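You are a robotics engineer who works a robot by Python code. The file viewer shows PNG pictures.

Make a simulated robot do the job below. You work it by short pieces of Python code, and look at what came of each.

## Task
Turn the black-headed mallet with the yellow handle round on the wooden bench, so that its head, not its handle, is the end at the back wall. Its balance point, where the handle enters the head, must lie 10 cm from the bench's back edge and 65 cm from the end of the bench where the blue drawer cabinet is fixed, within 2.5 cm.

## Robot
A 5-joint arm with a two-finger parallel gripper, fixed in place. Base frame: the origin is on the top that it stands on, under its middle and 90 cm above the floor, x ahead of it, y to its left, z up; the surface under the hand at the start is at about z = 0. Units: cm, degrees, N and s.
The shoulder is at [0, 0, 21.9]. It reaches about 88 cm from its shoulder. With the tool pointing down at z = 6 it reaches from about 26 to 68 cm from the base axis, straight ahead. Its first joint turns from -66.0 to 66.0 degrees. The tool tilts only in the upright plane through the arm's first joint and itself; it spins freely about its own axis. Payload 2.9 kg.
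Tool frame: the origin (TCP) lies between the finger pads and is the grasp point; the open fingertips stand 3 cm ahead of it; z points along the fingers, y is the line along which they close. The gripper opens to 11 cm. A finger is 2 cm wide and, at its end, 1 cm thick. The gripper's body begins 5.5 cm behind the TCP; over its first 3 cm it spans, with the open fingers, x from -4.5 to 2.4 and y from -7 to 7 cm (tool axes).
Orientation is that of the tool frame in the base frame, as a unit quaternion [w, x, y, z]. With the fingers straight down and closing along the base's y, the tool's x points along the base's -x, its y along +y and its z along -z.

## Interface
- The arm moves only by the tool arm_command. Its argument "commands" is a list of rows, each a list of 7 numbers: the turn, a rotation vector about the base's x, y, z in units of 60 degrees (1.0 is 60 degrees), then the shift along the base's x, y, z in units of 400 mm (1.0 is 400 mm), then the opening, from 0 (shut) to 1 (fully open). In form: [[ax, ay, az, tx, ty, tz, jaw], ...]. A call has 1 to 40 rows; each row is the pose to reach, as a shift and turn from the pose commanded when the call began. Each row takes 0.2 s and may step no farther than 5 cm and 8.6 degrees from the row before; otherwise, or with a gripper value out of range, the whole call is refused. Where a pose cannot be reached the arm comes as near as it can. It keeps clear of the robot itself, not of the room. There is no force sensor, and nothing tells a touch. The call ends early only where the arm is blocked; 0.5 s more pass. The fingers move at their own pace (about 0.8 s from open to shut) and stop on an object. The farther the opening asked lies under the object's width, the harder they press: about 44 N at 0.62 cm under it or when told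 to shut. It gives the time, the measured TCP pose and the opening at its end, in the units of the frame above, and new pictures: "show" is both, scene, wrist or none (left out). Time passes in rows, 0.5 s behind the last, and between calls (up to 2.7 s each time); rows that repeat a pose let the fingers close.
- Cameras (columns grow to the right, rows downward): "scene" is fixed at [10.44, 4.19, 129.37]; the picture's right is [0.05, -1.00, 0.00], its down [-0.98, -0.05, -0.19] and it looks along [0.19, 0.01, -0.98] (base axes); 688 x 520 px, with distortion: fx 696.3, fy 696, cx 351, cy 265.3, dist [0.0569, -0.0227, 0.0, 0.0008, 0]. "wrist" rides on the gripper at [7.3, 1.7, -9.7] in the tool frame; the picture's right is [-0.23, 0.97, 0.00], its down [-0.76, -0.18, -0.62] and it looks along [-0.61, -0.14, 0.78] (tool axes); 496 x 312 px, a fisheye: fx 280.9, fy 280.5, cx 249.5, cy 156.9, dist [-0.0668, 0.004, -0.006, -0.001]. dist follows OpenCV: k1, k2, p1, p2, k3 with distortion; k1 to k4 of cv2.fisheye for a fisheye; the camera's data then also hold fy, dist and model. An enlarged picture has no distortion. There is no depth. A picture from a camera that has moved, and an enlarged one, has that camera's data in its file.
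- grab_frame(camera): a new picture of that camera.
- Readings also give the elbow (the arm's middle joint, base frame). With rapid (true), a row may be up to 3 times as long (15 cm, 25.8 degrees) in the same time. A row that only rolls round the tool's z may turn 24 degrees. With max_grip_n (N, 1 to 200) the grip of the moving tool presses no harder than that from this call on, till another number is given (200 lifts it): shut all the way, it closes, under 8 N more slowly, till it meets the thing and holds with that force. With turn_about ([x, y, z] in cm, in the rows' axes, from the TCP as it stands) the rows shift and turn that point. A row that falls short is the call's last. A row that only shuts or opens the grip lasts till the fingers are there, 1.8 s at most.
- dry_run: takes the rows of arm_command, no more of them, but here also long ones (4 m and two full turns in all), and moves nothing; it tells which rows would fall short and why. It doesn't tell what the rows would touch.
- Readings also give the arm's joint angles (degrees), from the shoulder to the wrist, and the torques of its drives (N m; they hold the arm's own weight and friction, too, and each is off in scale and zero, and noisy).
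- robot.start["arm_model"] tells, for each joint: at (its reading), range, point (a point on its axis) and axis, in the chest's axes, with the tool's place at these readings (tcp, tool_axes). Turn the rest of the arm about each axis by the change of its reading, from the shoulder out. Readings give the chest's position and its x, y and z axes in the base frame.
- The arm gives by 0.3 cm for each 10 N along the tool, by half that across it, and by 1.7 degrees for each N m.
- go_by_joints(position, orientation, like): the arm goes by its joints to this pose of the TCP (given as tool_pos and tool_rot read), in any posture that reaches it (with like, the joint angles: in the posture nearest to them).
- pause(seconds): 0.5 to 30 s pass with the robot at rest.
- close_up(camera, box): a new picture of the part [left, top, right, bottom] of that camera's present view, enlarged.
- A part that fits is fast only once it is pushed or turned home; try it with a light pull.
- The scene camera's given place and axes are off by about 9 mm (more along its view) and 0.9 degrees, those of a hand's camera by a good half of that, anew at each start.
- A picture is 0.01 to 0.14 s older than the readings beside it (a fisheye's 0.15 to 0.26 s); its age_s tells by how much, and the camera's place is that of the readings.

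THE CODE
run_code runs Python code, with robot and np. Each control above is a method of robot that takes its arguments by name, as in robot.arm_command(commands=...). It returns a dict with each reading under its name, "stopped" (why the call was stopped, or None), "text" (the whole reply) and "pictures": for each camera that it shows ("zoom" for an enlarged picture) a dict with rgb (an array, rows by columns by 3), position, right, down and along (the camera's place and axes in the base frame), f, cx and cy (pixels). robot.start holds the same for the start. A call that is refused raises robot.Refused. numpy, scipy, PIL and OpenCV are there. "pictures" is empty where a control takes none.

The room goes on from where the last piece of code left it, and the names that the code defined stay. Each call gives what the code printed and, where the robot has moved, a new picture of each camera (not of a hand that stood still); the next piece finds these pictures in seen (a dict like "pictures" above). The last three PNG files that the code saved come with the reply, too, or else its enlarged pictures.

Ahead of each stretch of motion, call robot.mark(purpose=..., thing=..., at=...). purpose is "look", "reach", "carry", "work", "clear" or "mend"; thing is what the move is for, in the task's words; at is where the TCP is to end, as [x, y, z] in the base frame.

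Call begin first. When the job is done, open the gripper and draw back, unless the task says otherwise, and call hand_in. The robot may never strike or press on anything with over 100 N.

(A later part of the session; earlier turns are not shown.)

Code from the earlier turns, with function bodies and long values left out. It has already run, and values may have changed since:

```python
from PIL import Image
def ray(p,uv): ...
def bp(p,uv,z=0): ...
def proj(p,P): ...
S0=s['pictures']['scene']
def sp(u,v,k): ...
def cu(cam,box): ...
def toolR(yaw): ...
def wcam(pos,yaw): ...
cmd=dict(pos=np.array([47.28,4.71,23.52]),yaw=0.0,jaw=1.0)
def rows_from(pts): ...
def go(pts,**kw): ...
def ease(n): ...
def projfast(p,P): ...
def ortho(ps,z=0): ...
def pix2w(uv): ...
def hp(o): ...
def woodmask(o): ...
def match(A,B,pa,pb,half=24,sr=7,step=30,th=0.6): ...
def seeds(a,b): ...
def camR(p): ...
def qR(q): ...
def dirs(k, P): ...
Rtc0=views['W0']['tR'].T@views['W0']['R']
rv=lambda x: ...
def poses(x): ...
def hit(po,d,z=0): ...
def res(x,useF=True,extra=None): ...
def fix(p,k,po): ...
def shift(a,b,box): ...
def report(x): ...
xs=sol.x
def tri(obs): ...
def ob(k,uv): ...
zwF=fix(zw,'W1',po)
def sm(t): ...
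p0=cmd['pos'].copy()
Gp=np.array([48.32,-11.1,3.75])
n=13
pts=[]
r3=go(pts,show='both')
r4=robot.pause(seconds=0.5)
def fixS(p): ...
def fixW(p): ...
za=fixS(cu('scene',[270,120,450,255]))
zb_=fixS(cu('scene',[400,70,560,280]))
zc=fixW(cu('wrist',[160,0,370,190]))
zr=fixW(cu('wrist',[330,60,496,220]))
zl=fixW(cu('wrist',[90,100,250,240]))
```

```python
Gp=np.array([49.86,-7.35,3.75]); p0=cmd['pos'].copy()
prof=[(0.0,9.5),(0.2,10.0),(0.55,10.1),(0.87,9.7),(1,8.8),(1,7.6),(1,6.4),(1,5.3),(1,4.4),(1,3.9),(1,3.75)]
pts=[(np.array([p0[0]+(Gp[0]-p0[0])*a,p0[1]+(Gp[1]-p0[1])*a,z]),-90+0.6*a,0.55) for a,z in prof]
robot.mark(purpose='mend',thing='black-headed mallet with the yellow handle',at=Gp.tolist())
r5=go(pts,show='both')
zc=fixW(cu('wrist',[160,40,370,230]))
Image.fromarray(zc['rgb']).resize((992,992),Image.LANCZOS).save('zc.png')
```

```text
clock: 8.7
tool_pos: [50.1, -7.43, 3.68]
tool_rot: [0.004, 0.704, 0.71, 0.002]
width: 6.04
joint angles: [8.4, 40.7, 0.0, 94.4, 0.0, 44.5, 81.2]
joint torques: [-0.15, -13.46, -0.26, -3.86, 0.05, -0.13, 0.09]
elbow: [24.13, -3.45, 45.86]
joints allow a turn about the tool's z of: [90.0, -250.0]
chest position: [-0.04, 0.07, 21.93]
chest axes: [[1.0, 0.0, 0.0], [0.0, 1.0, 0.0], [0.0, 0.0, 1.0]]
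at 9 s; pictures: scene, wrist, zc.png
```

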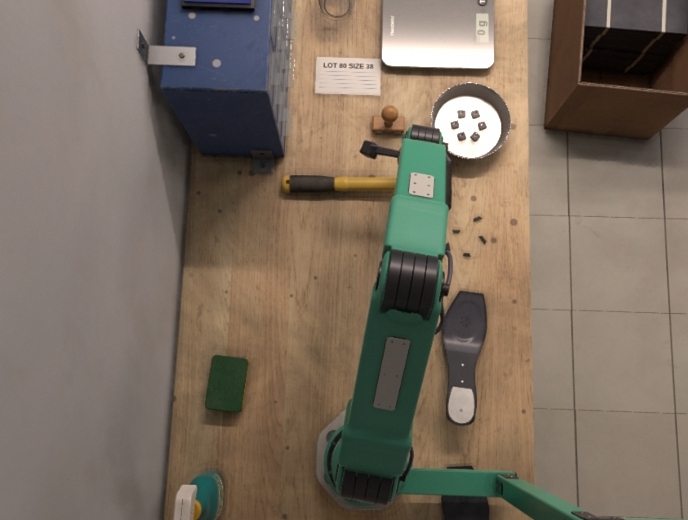

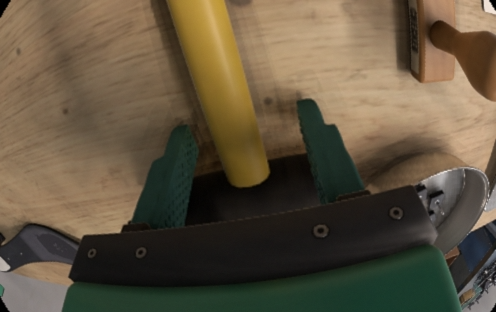

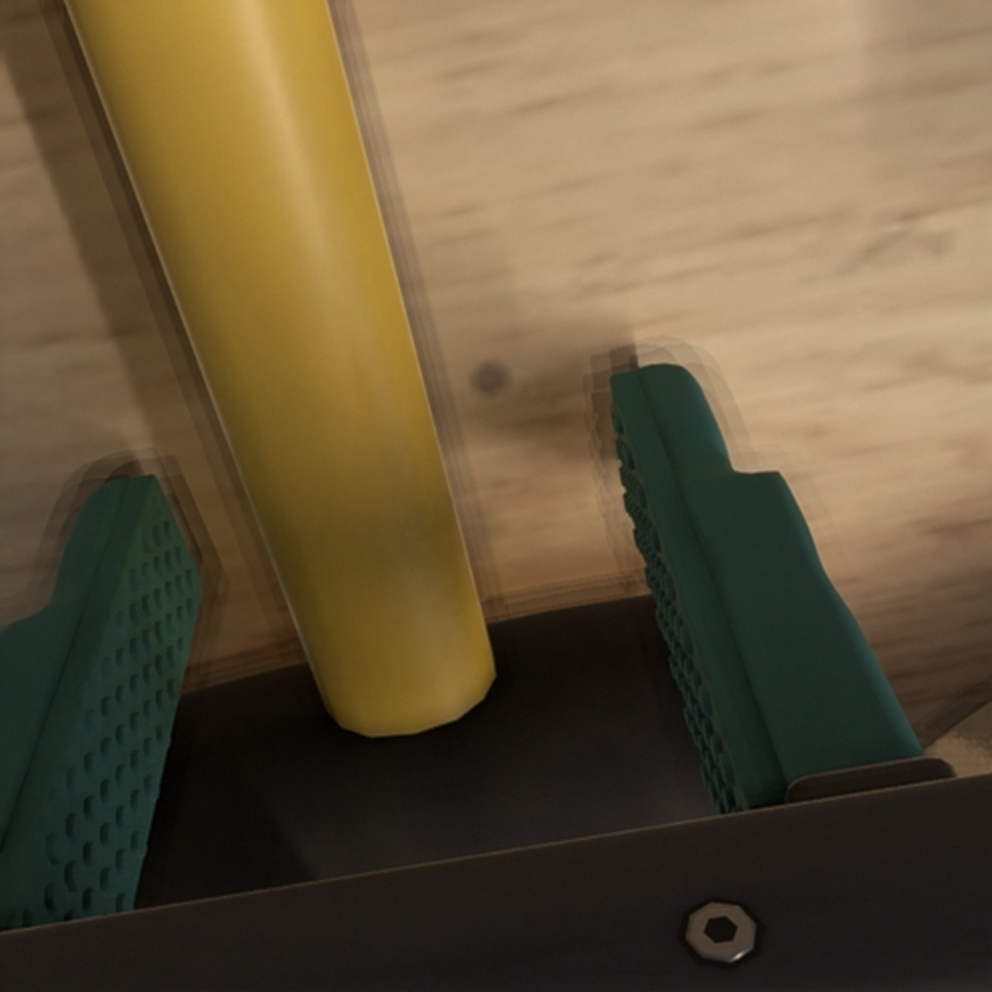

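```python
robot.mark(purpose='reach',thing='black-headed mallet with the yellow handle',at=Gp.tolist())
r6=go([(cmd['pos'],cmd['yaw'],0.0)],show='both')
zc6=fixW(cu('wrist',[160,40,370,230]))
Image.fromarray(zc6['rgb']).resize((992,992),Image.LANCZOS).save('zc.png')
za6=fixS(cu('scene',[270,120,470,270])); Image.fromarray(za6['rgb']).save('za.png')
```

```text
clock: 9.4
tool_pos: [50.05, -7.41, 3.65]
tool_rot: [0.001, 0.705, 0.71, 0.001]
width: 2.22
joint angles: [8.3, 40.7, 0.0, 94.3, 0.0, 44.7, 81.3]
joint torques: [-0.39, -14.46, -0.21, -4.7, 0.01, -0.69, 0.02]
elbow: [24.13, -3.45, 45.86]
joints allow a turn about the tool's z of: [90.0, -250.0]
chest position: [-0.04, 0.07, 21.93]
chest axes: [[1.0, 0.0, 0.0], [0.0, 1.0, 0.0], [0.0, 0.0, 1.0]]
at 9 s; pictures: scene, wrist, zc.png, za.png
```

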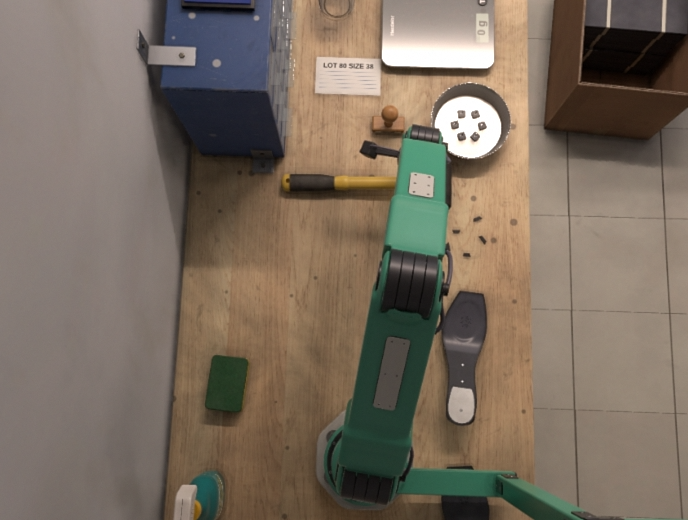

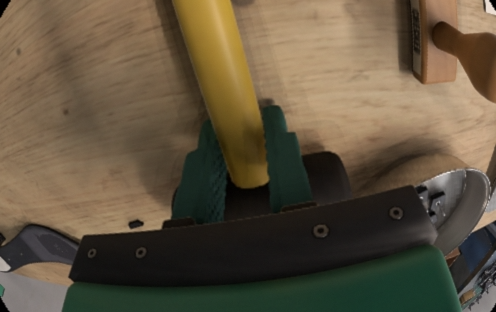

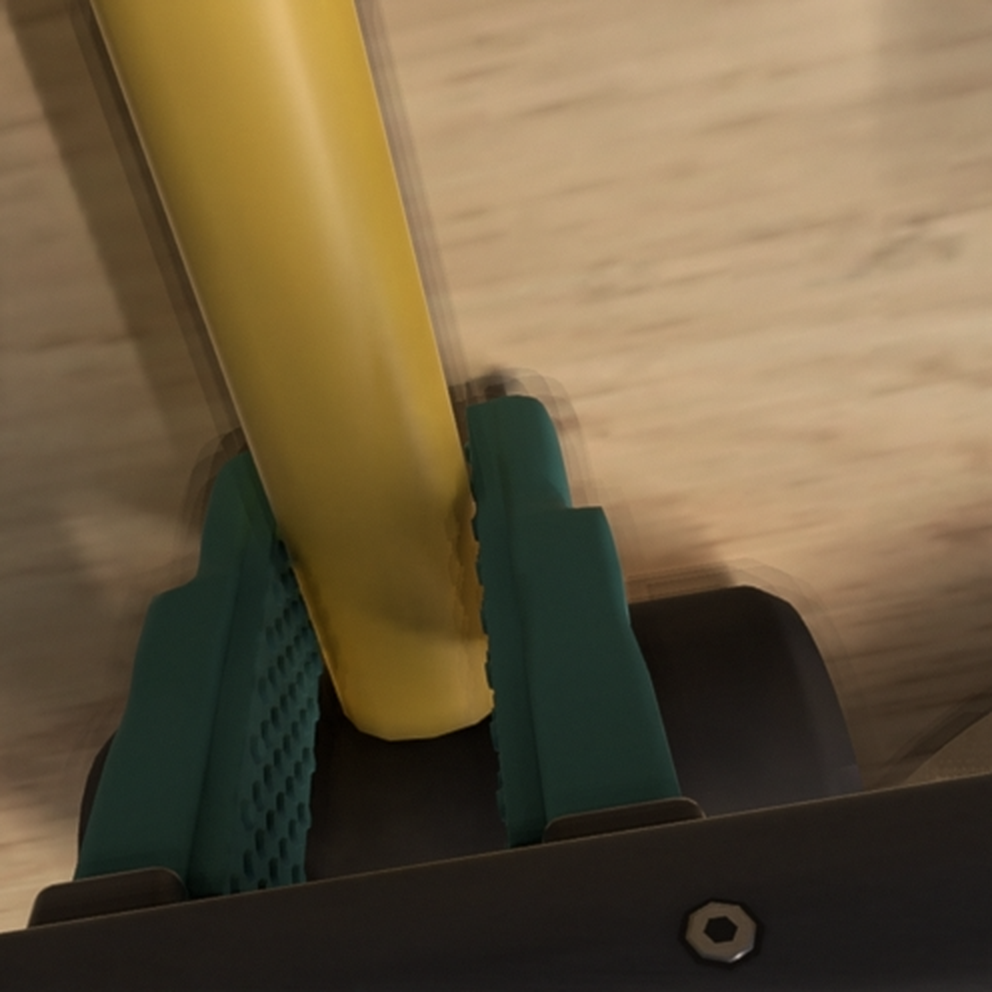

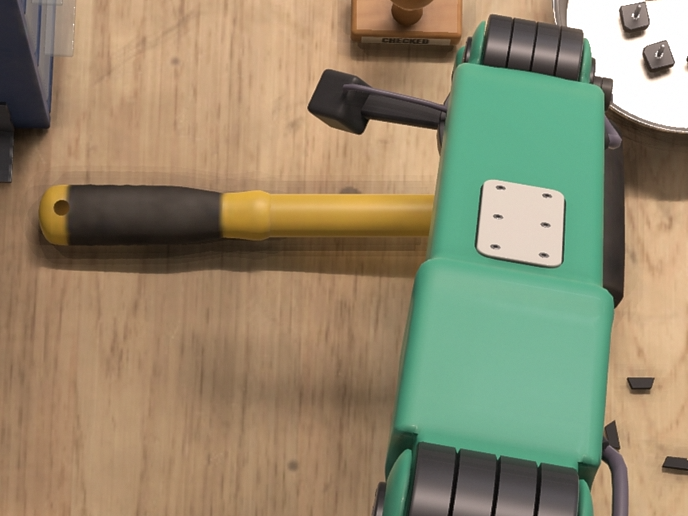

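```python
print('handle end',bp(za6,[[39,215],[220,215],[430,215]],1.2), 'neck',bp(zc6,[sp(344,715,2),sp(493,700,2)],2.9))
def trap(t,r=0.22):
    t=np.clip(t,0,1); v=1/(1-r)
    return v*t*t/(2*r) if t<r else (1-v*(1-t)**2/(2*r) if t>1-r else v*(t-r/2))
p0=cmd['pos'].copy(); y0=cmd['yaw']; Pp=np.array([34.7,22.55,3.75]); n=32
pts=[]
for i in range(1,n+1):
    a=trap((i-2)/28.); 
    xy=p0[:2]+(Pp[:2]-p0[:2])*a+np.array([0.9,0.45])*np.sin(np.pi*a)
    z=3.75+7.25*sm(i/6.)-5.0*sm((i-25)/7.)
    pts.append((np.array([*xy,z]),y0+(90-y0)*a,0.0))
cl=[]
for p,y,j in pts:
    u=np.array([-np.cos(np.radians(y)),-np.sin(np.radians(y))]); w=np.array([-u[1],u[0]])
    e=p[:2]+24.4*u; hc=[p[:2]-7.8*u+k*5.4*w for k in (-1,1)]
    cl.append([np.linalg.norm(e),max(h[1] for h in hc),min(np.hypot(max(55.5-h[0],0),max(15.5-h[1],0)) for h in hc)])
cl=np.array(cl); print('handle end to base axis',cl[:,0].min(),'head max y',cl[:,1].max(),'head to cabinet',cl[:,2].min(),'max turn step',np.diff([y0]+[p[1] for p in pts]).max())
d=robot.dry_run(commands=[[float(x) for x in r] for r in rows_from(pts)]); print(d['text'])
if 'every row is in reach' in d['text'] and cl[:,0].min()>16 and cl[:,1].max()<32 and cl[:,2].min()>4:
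    robot.mark(purpose='carry',thing='black-headed mallet with the yellow handle',at=Pp.tolist())
    r7=go(pts,show='both')
    zc7=fixW(cu('wrist',[160,40,370,230])); Image.fromarray(zc7['rgb']).resize((992,992),Image.LANCZOS).save('zc.png')
    za7=fixS(cu('scene',[170,180,410,360])); Image.fromarray(za7['rgb']).save('za.png')
```

```text
handle end [[49.7  16.86  1.2 ]
 [50.04  6.96  1.2 ]
 [50.45 -4.53  1.2 ]] neck [[49.01 -9.35  2.9 ]
 [50.98 -9.55  2.9 ]]
handle end to base axis 18.765134566565784 head max y 30.349999999999998 head to cabinet 4.97240285307017 max turn step 8.21428571428575
every row is in reach
clock: 16.2
tool_pos: [34.6, 22.58, 5.93]
tool_rot: [-0.002, -0.706, 0.708, 0.001]
width: 2.22
joint angles: [-33.0, 27.0, 0.0, 114.5, 0.0, 38.7, -56.8]
joint torques: [0.29, -12.76, -0.25, -4.4, 0.05, -0.06, 0.04]
elbow: [15.21, 10.06, 50.84]
joints allow a turn about the tool's z of: [230.0, -110.0]
chest position: [-0.04, 0.07, 21.93]
chest axes: [[1.0, 0.0, 0.0], [0.0, 1.0, 0.0], [0.0, 0.0, 1.0]]
at 16 s; pictures: scene, wrist, zc.png, za.png
```

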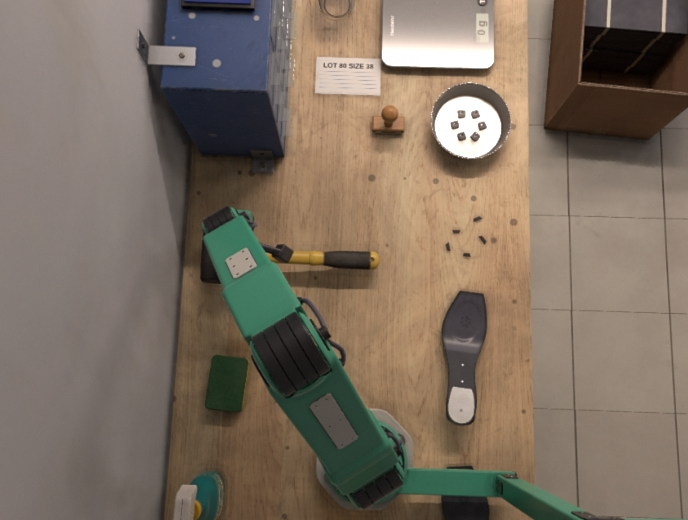

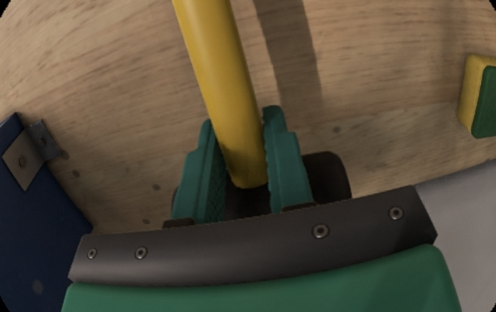

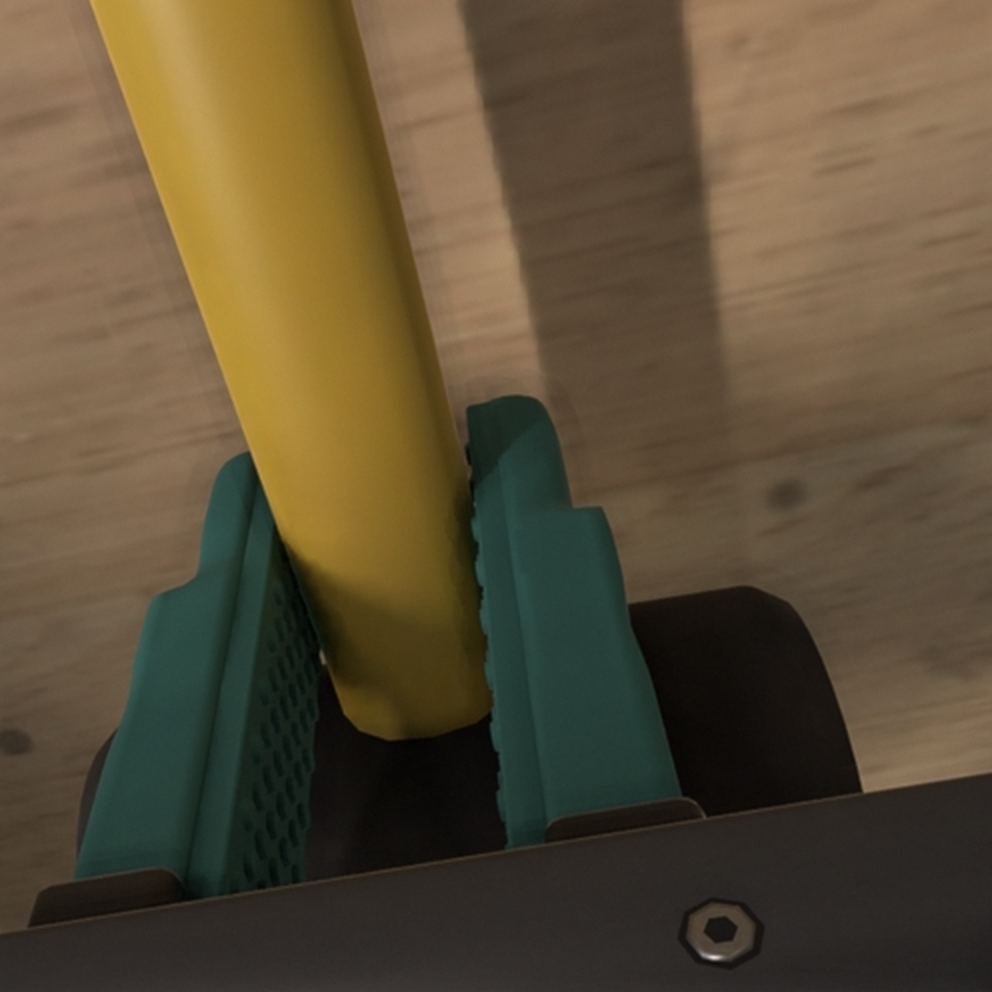

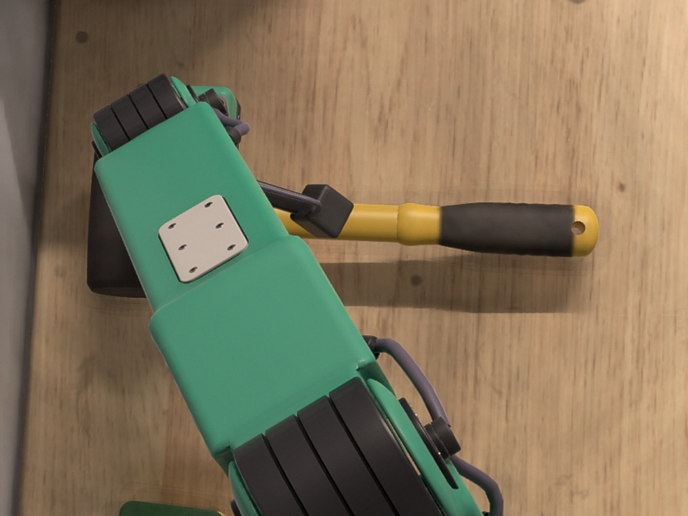

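```python
p0=cmd['pos'].copy(); Pp=np.array([34.9,22.4,3.68])
pts=[(p0+(Pp-p0)*a,90,0.0) for a in (0.25,0.55,0.8,0.94,1.0)]
robot.mark(purpose='carry',thing='black-headed mallet with the yellow handle',at=Pp.tolist())
r8=go(pts,show='both')
za8=fixS(cu('scene',[170,180,410,360])); Image.fromarray(za8['rgb']).save('za.png')
```

```text
clock: 17.4
tool_pos: [34.93, 22.38, 3.66]
tool_rot: [-0.002, -0.705, 0.709, 0.001]
width: 2.22
joint angles: [-32.7, 30.2, 0.0, 114.6, 0.0, 35.5, -57.0]
joint torques: [0.46, -12.82, -0.14, -4.36, 0.04, -0.28, 0.03]
elbow: [16.5, 10.52, 49.67]
joints allow a turn about the tool's z of: [230.0, -110.0]
chest position: [-0.04, 0.07, 21.93]
chest axes: [[1.0, 0.0, 0.0], [0.0, 1.0, 0.0], [0.0, 0.0, 1.0]]
at 17 s; pictures: scene, wrist, za.png
```

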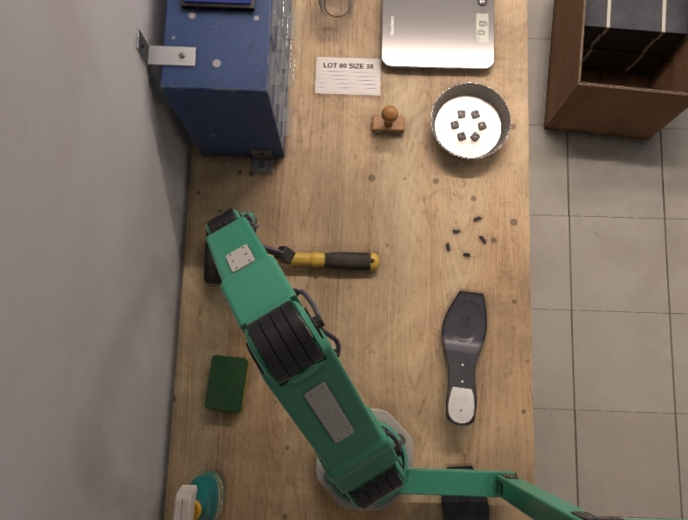

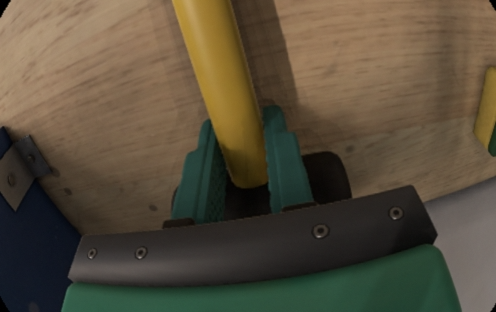

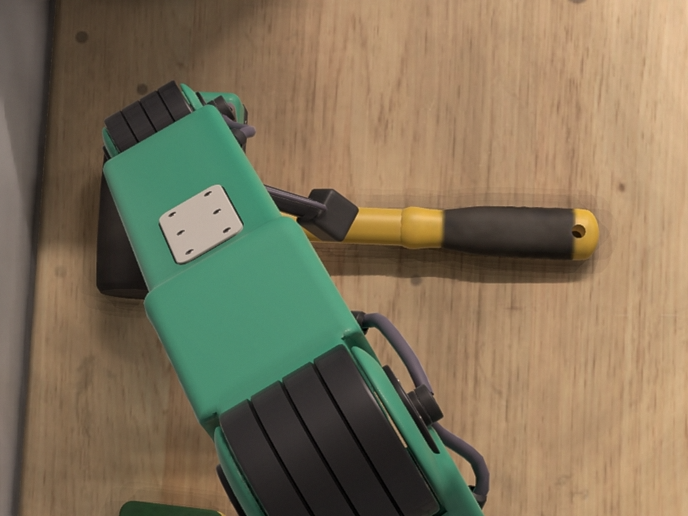

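```python
p0=cmd['pos'].copy(); Cp=np.array([37.5,10.0,21.0]); n=11
pts=[(p0,90,0.6)]
for i in range(1,n+1):
    t=i/n; a=sm((t-0.3)/0.7); b=sm(t/0.9)
    pts.append((np.array([*(p0[:2]+(Cp[:2]-p0[:2])*a),p0[2]+(Cp[2]-p0[2])*b]),90,0.6))
robot.mark(purpose='clear',thing='black-headed mallet with the yellow handle',at=Cp.tolist())
r9=go(pts,show='both')
za9=fixS(cu('scene',[170,205,320,318])); Image.fromarray(za9['rgb']).save('za.png')
zc9=fixW(cu('wrist',[130,20,370,230])); Image.fromarray(zc9['rgb']).resize((992,992),Image.LANCZOS).save('zc.png')
```

```text
clock: 20.7
tool_pos: [37.61, 9.95, 20.89]
tool_rot: [0.001, 0.708, -0.706, 0.0]
width: 6.59
joint angles: [-14.8, 8.3, 0.0, 111.2, 0.0, 60.6, -75.4]
joint torques: [0.6, -9.17, -0.17, -4.56, 0.03, -0.01, -0.06]
elbow: [7.44, 1.71, 54.91]
joints allow a turn about the tool's z of: [240.0, -90.0]
chest position: [-0.04, 0.07, 21.93]
chest axes: [[1.0, 0.0, 0.0], [0.0, 1.0, 0.0], [0.0, 0.0, 1.0]]
at 21 s; pictures: scene, wrist, za.png, zc.png
```

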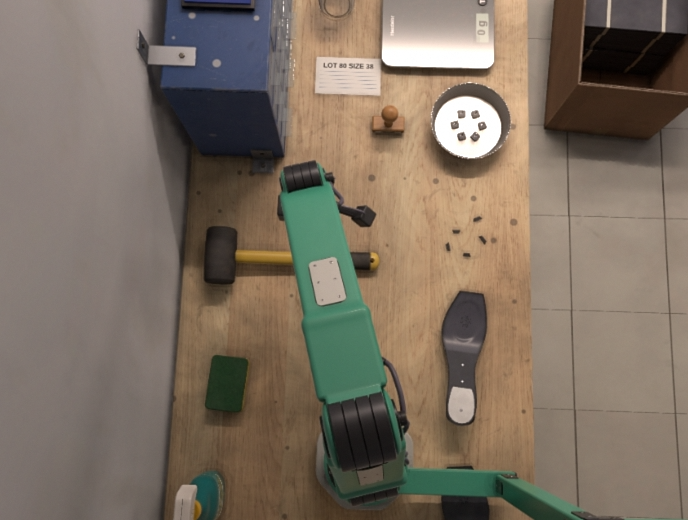

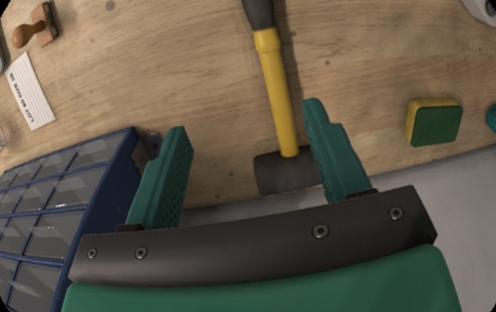

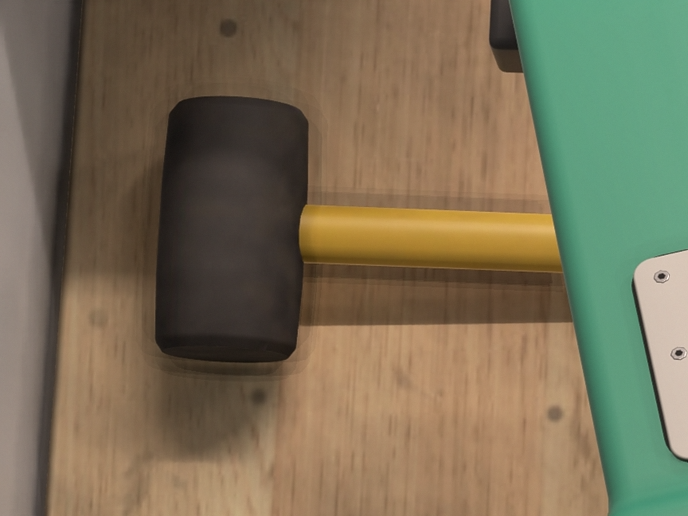

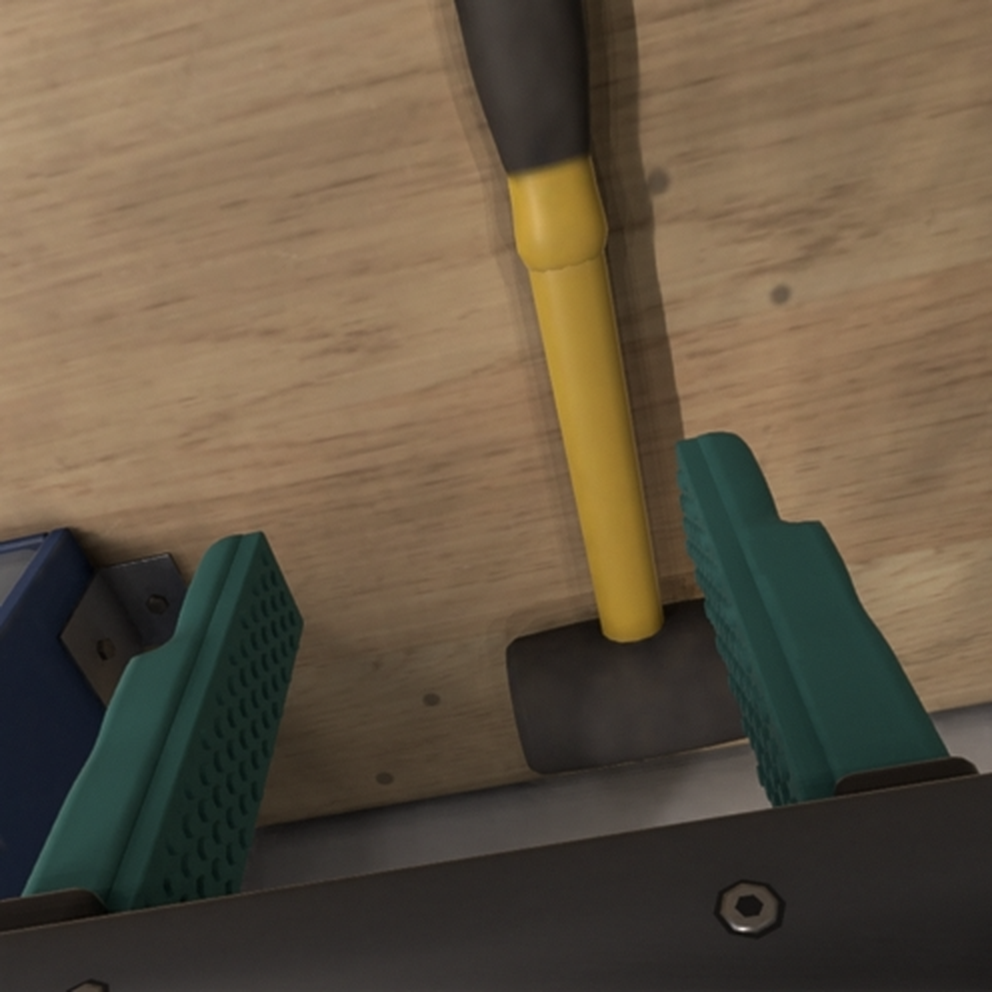

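```python
nS=bp(za9,[[306,206],[304,262]],2.9).mean(0); bS=bp(za9,[[68,230]],0)[0]
nW=bp(zc9,[sp(602,632,2),sp(663,622,2)],2.9).mean(0); bW=bp(zc9,[sp(400,803,2),sp(970,706,2)],0)
print('scene neck',nS,'back',bS,'-> from back',bS[1]-nS[1],'from end',99.7-nS[0])
print('wrist neck',nW,'back',bW[:,1],'-> from back',bW[:,1].mean()-nW[1],'from end',99.7-nW[0])
print('handle end',bp(fixS(r9['pictures']['scene']),[[380,261]],1.2))
Sn=r9['pictures']['scene']['rgb']
for n_,b in dict(bowl=(428,80,515,160),scale=(380,0,500,72),sponge=(198,348,255,418),sole=(438,288,492,428),scraps=(440,224,492,262),glass=(312,0,360,30),spray=(170,465,230,520)).items():
    print(n_,np.round(shift(S0['rgb'],Sn,b)[0],2))
```

```text
scene neck [34.98 24.09  2.9 ] back [35.36 34.24  0.  ] -> from back 10.15810208729129 from end 64.72318800819096
wrist neck [35.34 24.25  2.9 ] back [34.51 34.38] -> from back 10.192311838415907 from end 64.36040335930048
handle end [[35.32 -2.11  1.2 ]]
bowl [-0.01  0.01]
scale [-0.01  0.05]
sponge [0.01 0.01]
sole [-0.04  0.02]
scraps [-0.06  0.03]
glass [-0.03  0.02]
spray [ 0.01 -0.01]
at 21 s; pictures: none, as the robot has not moved
```

Request:
hand_in()

```text
Handed in.
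```

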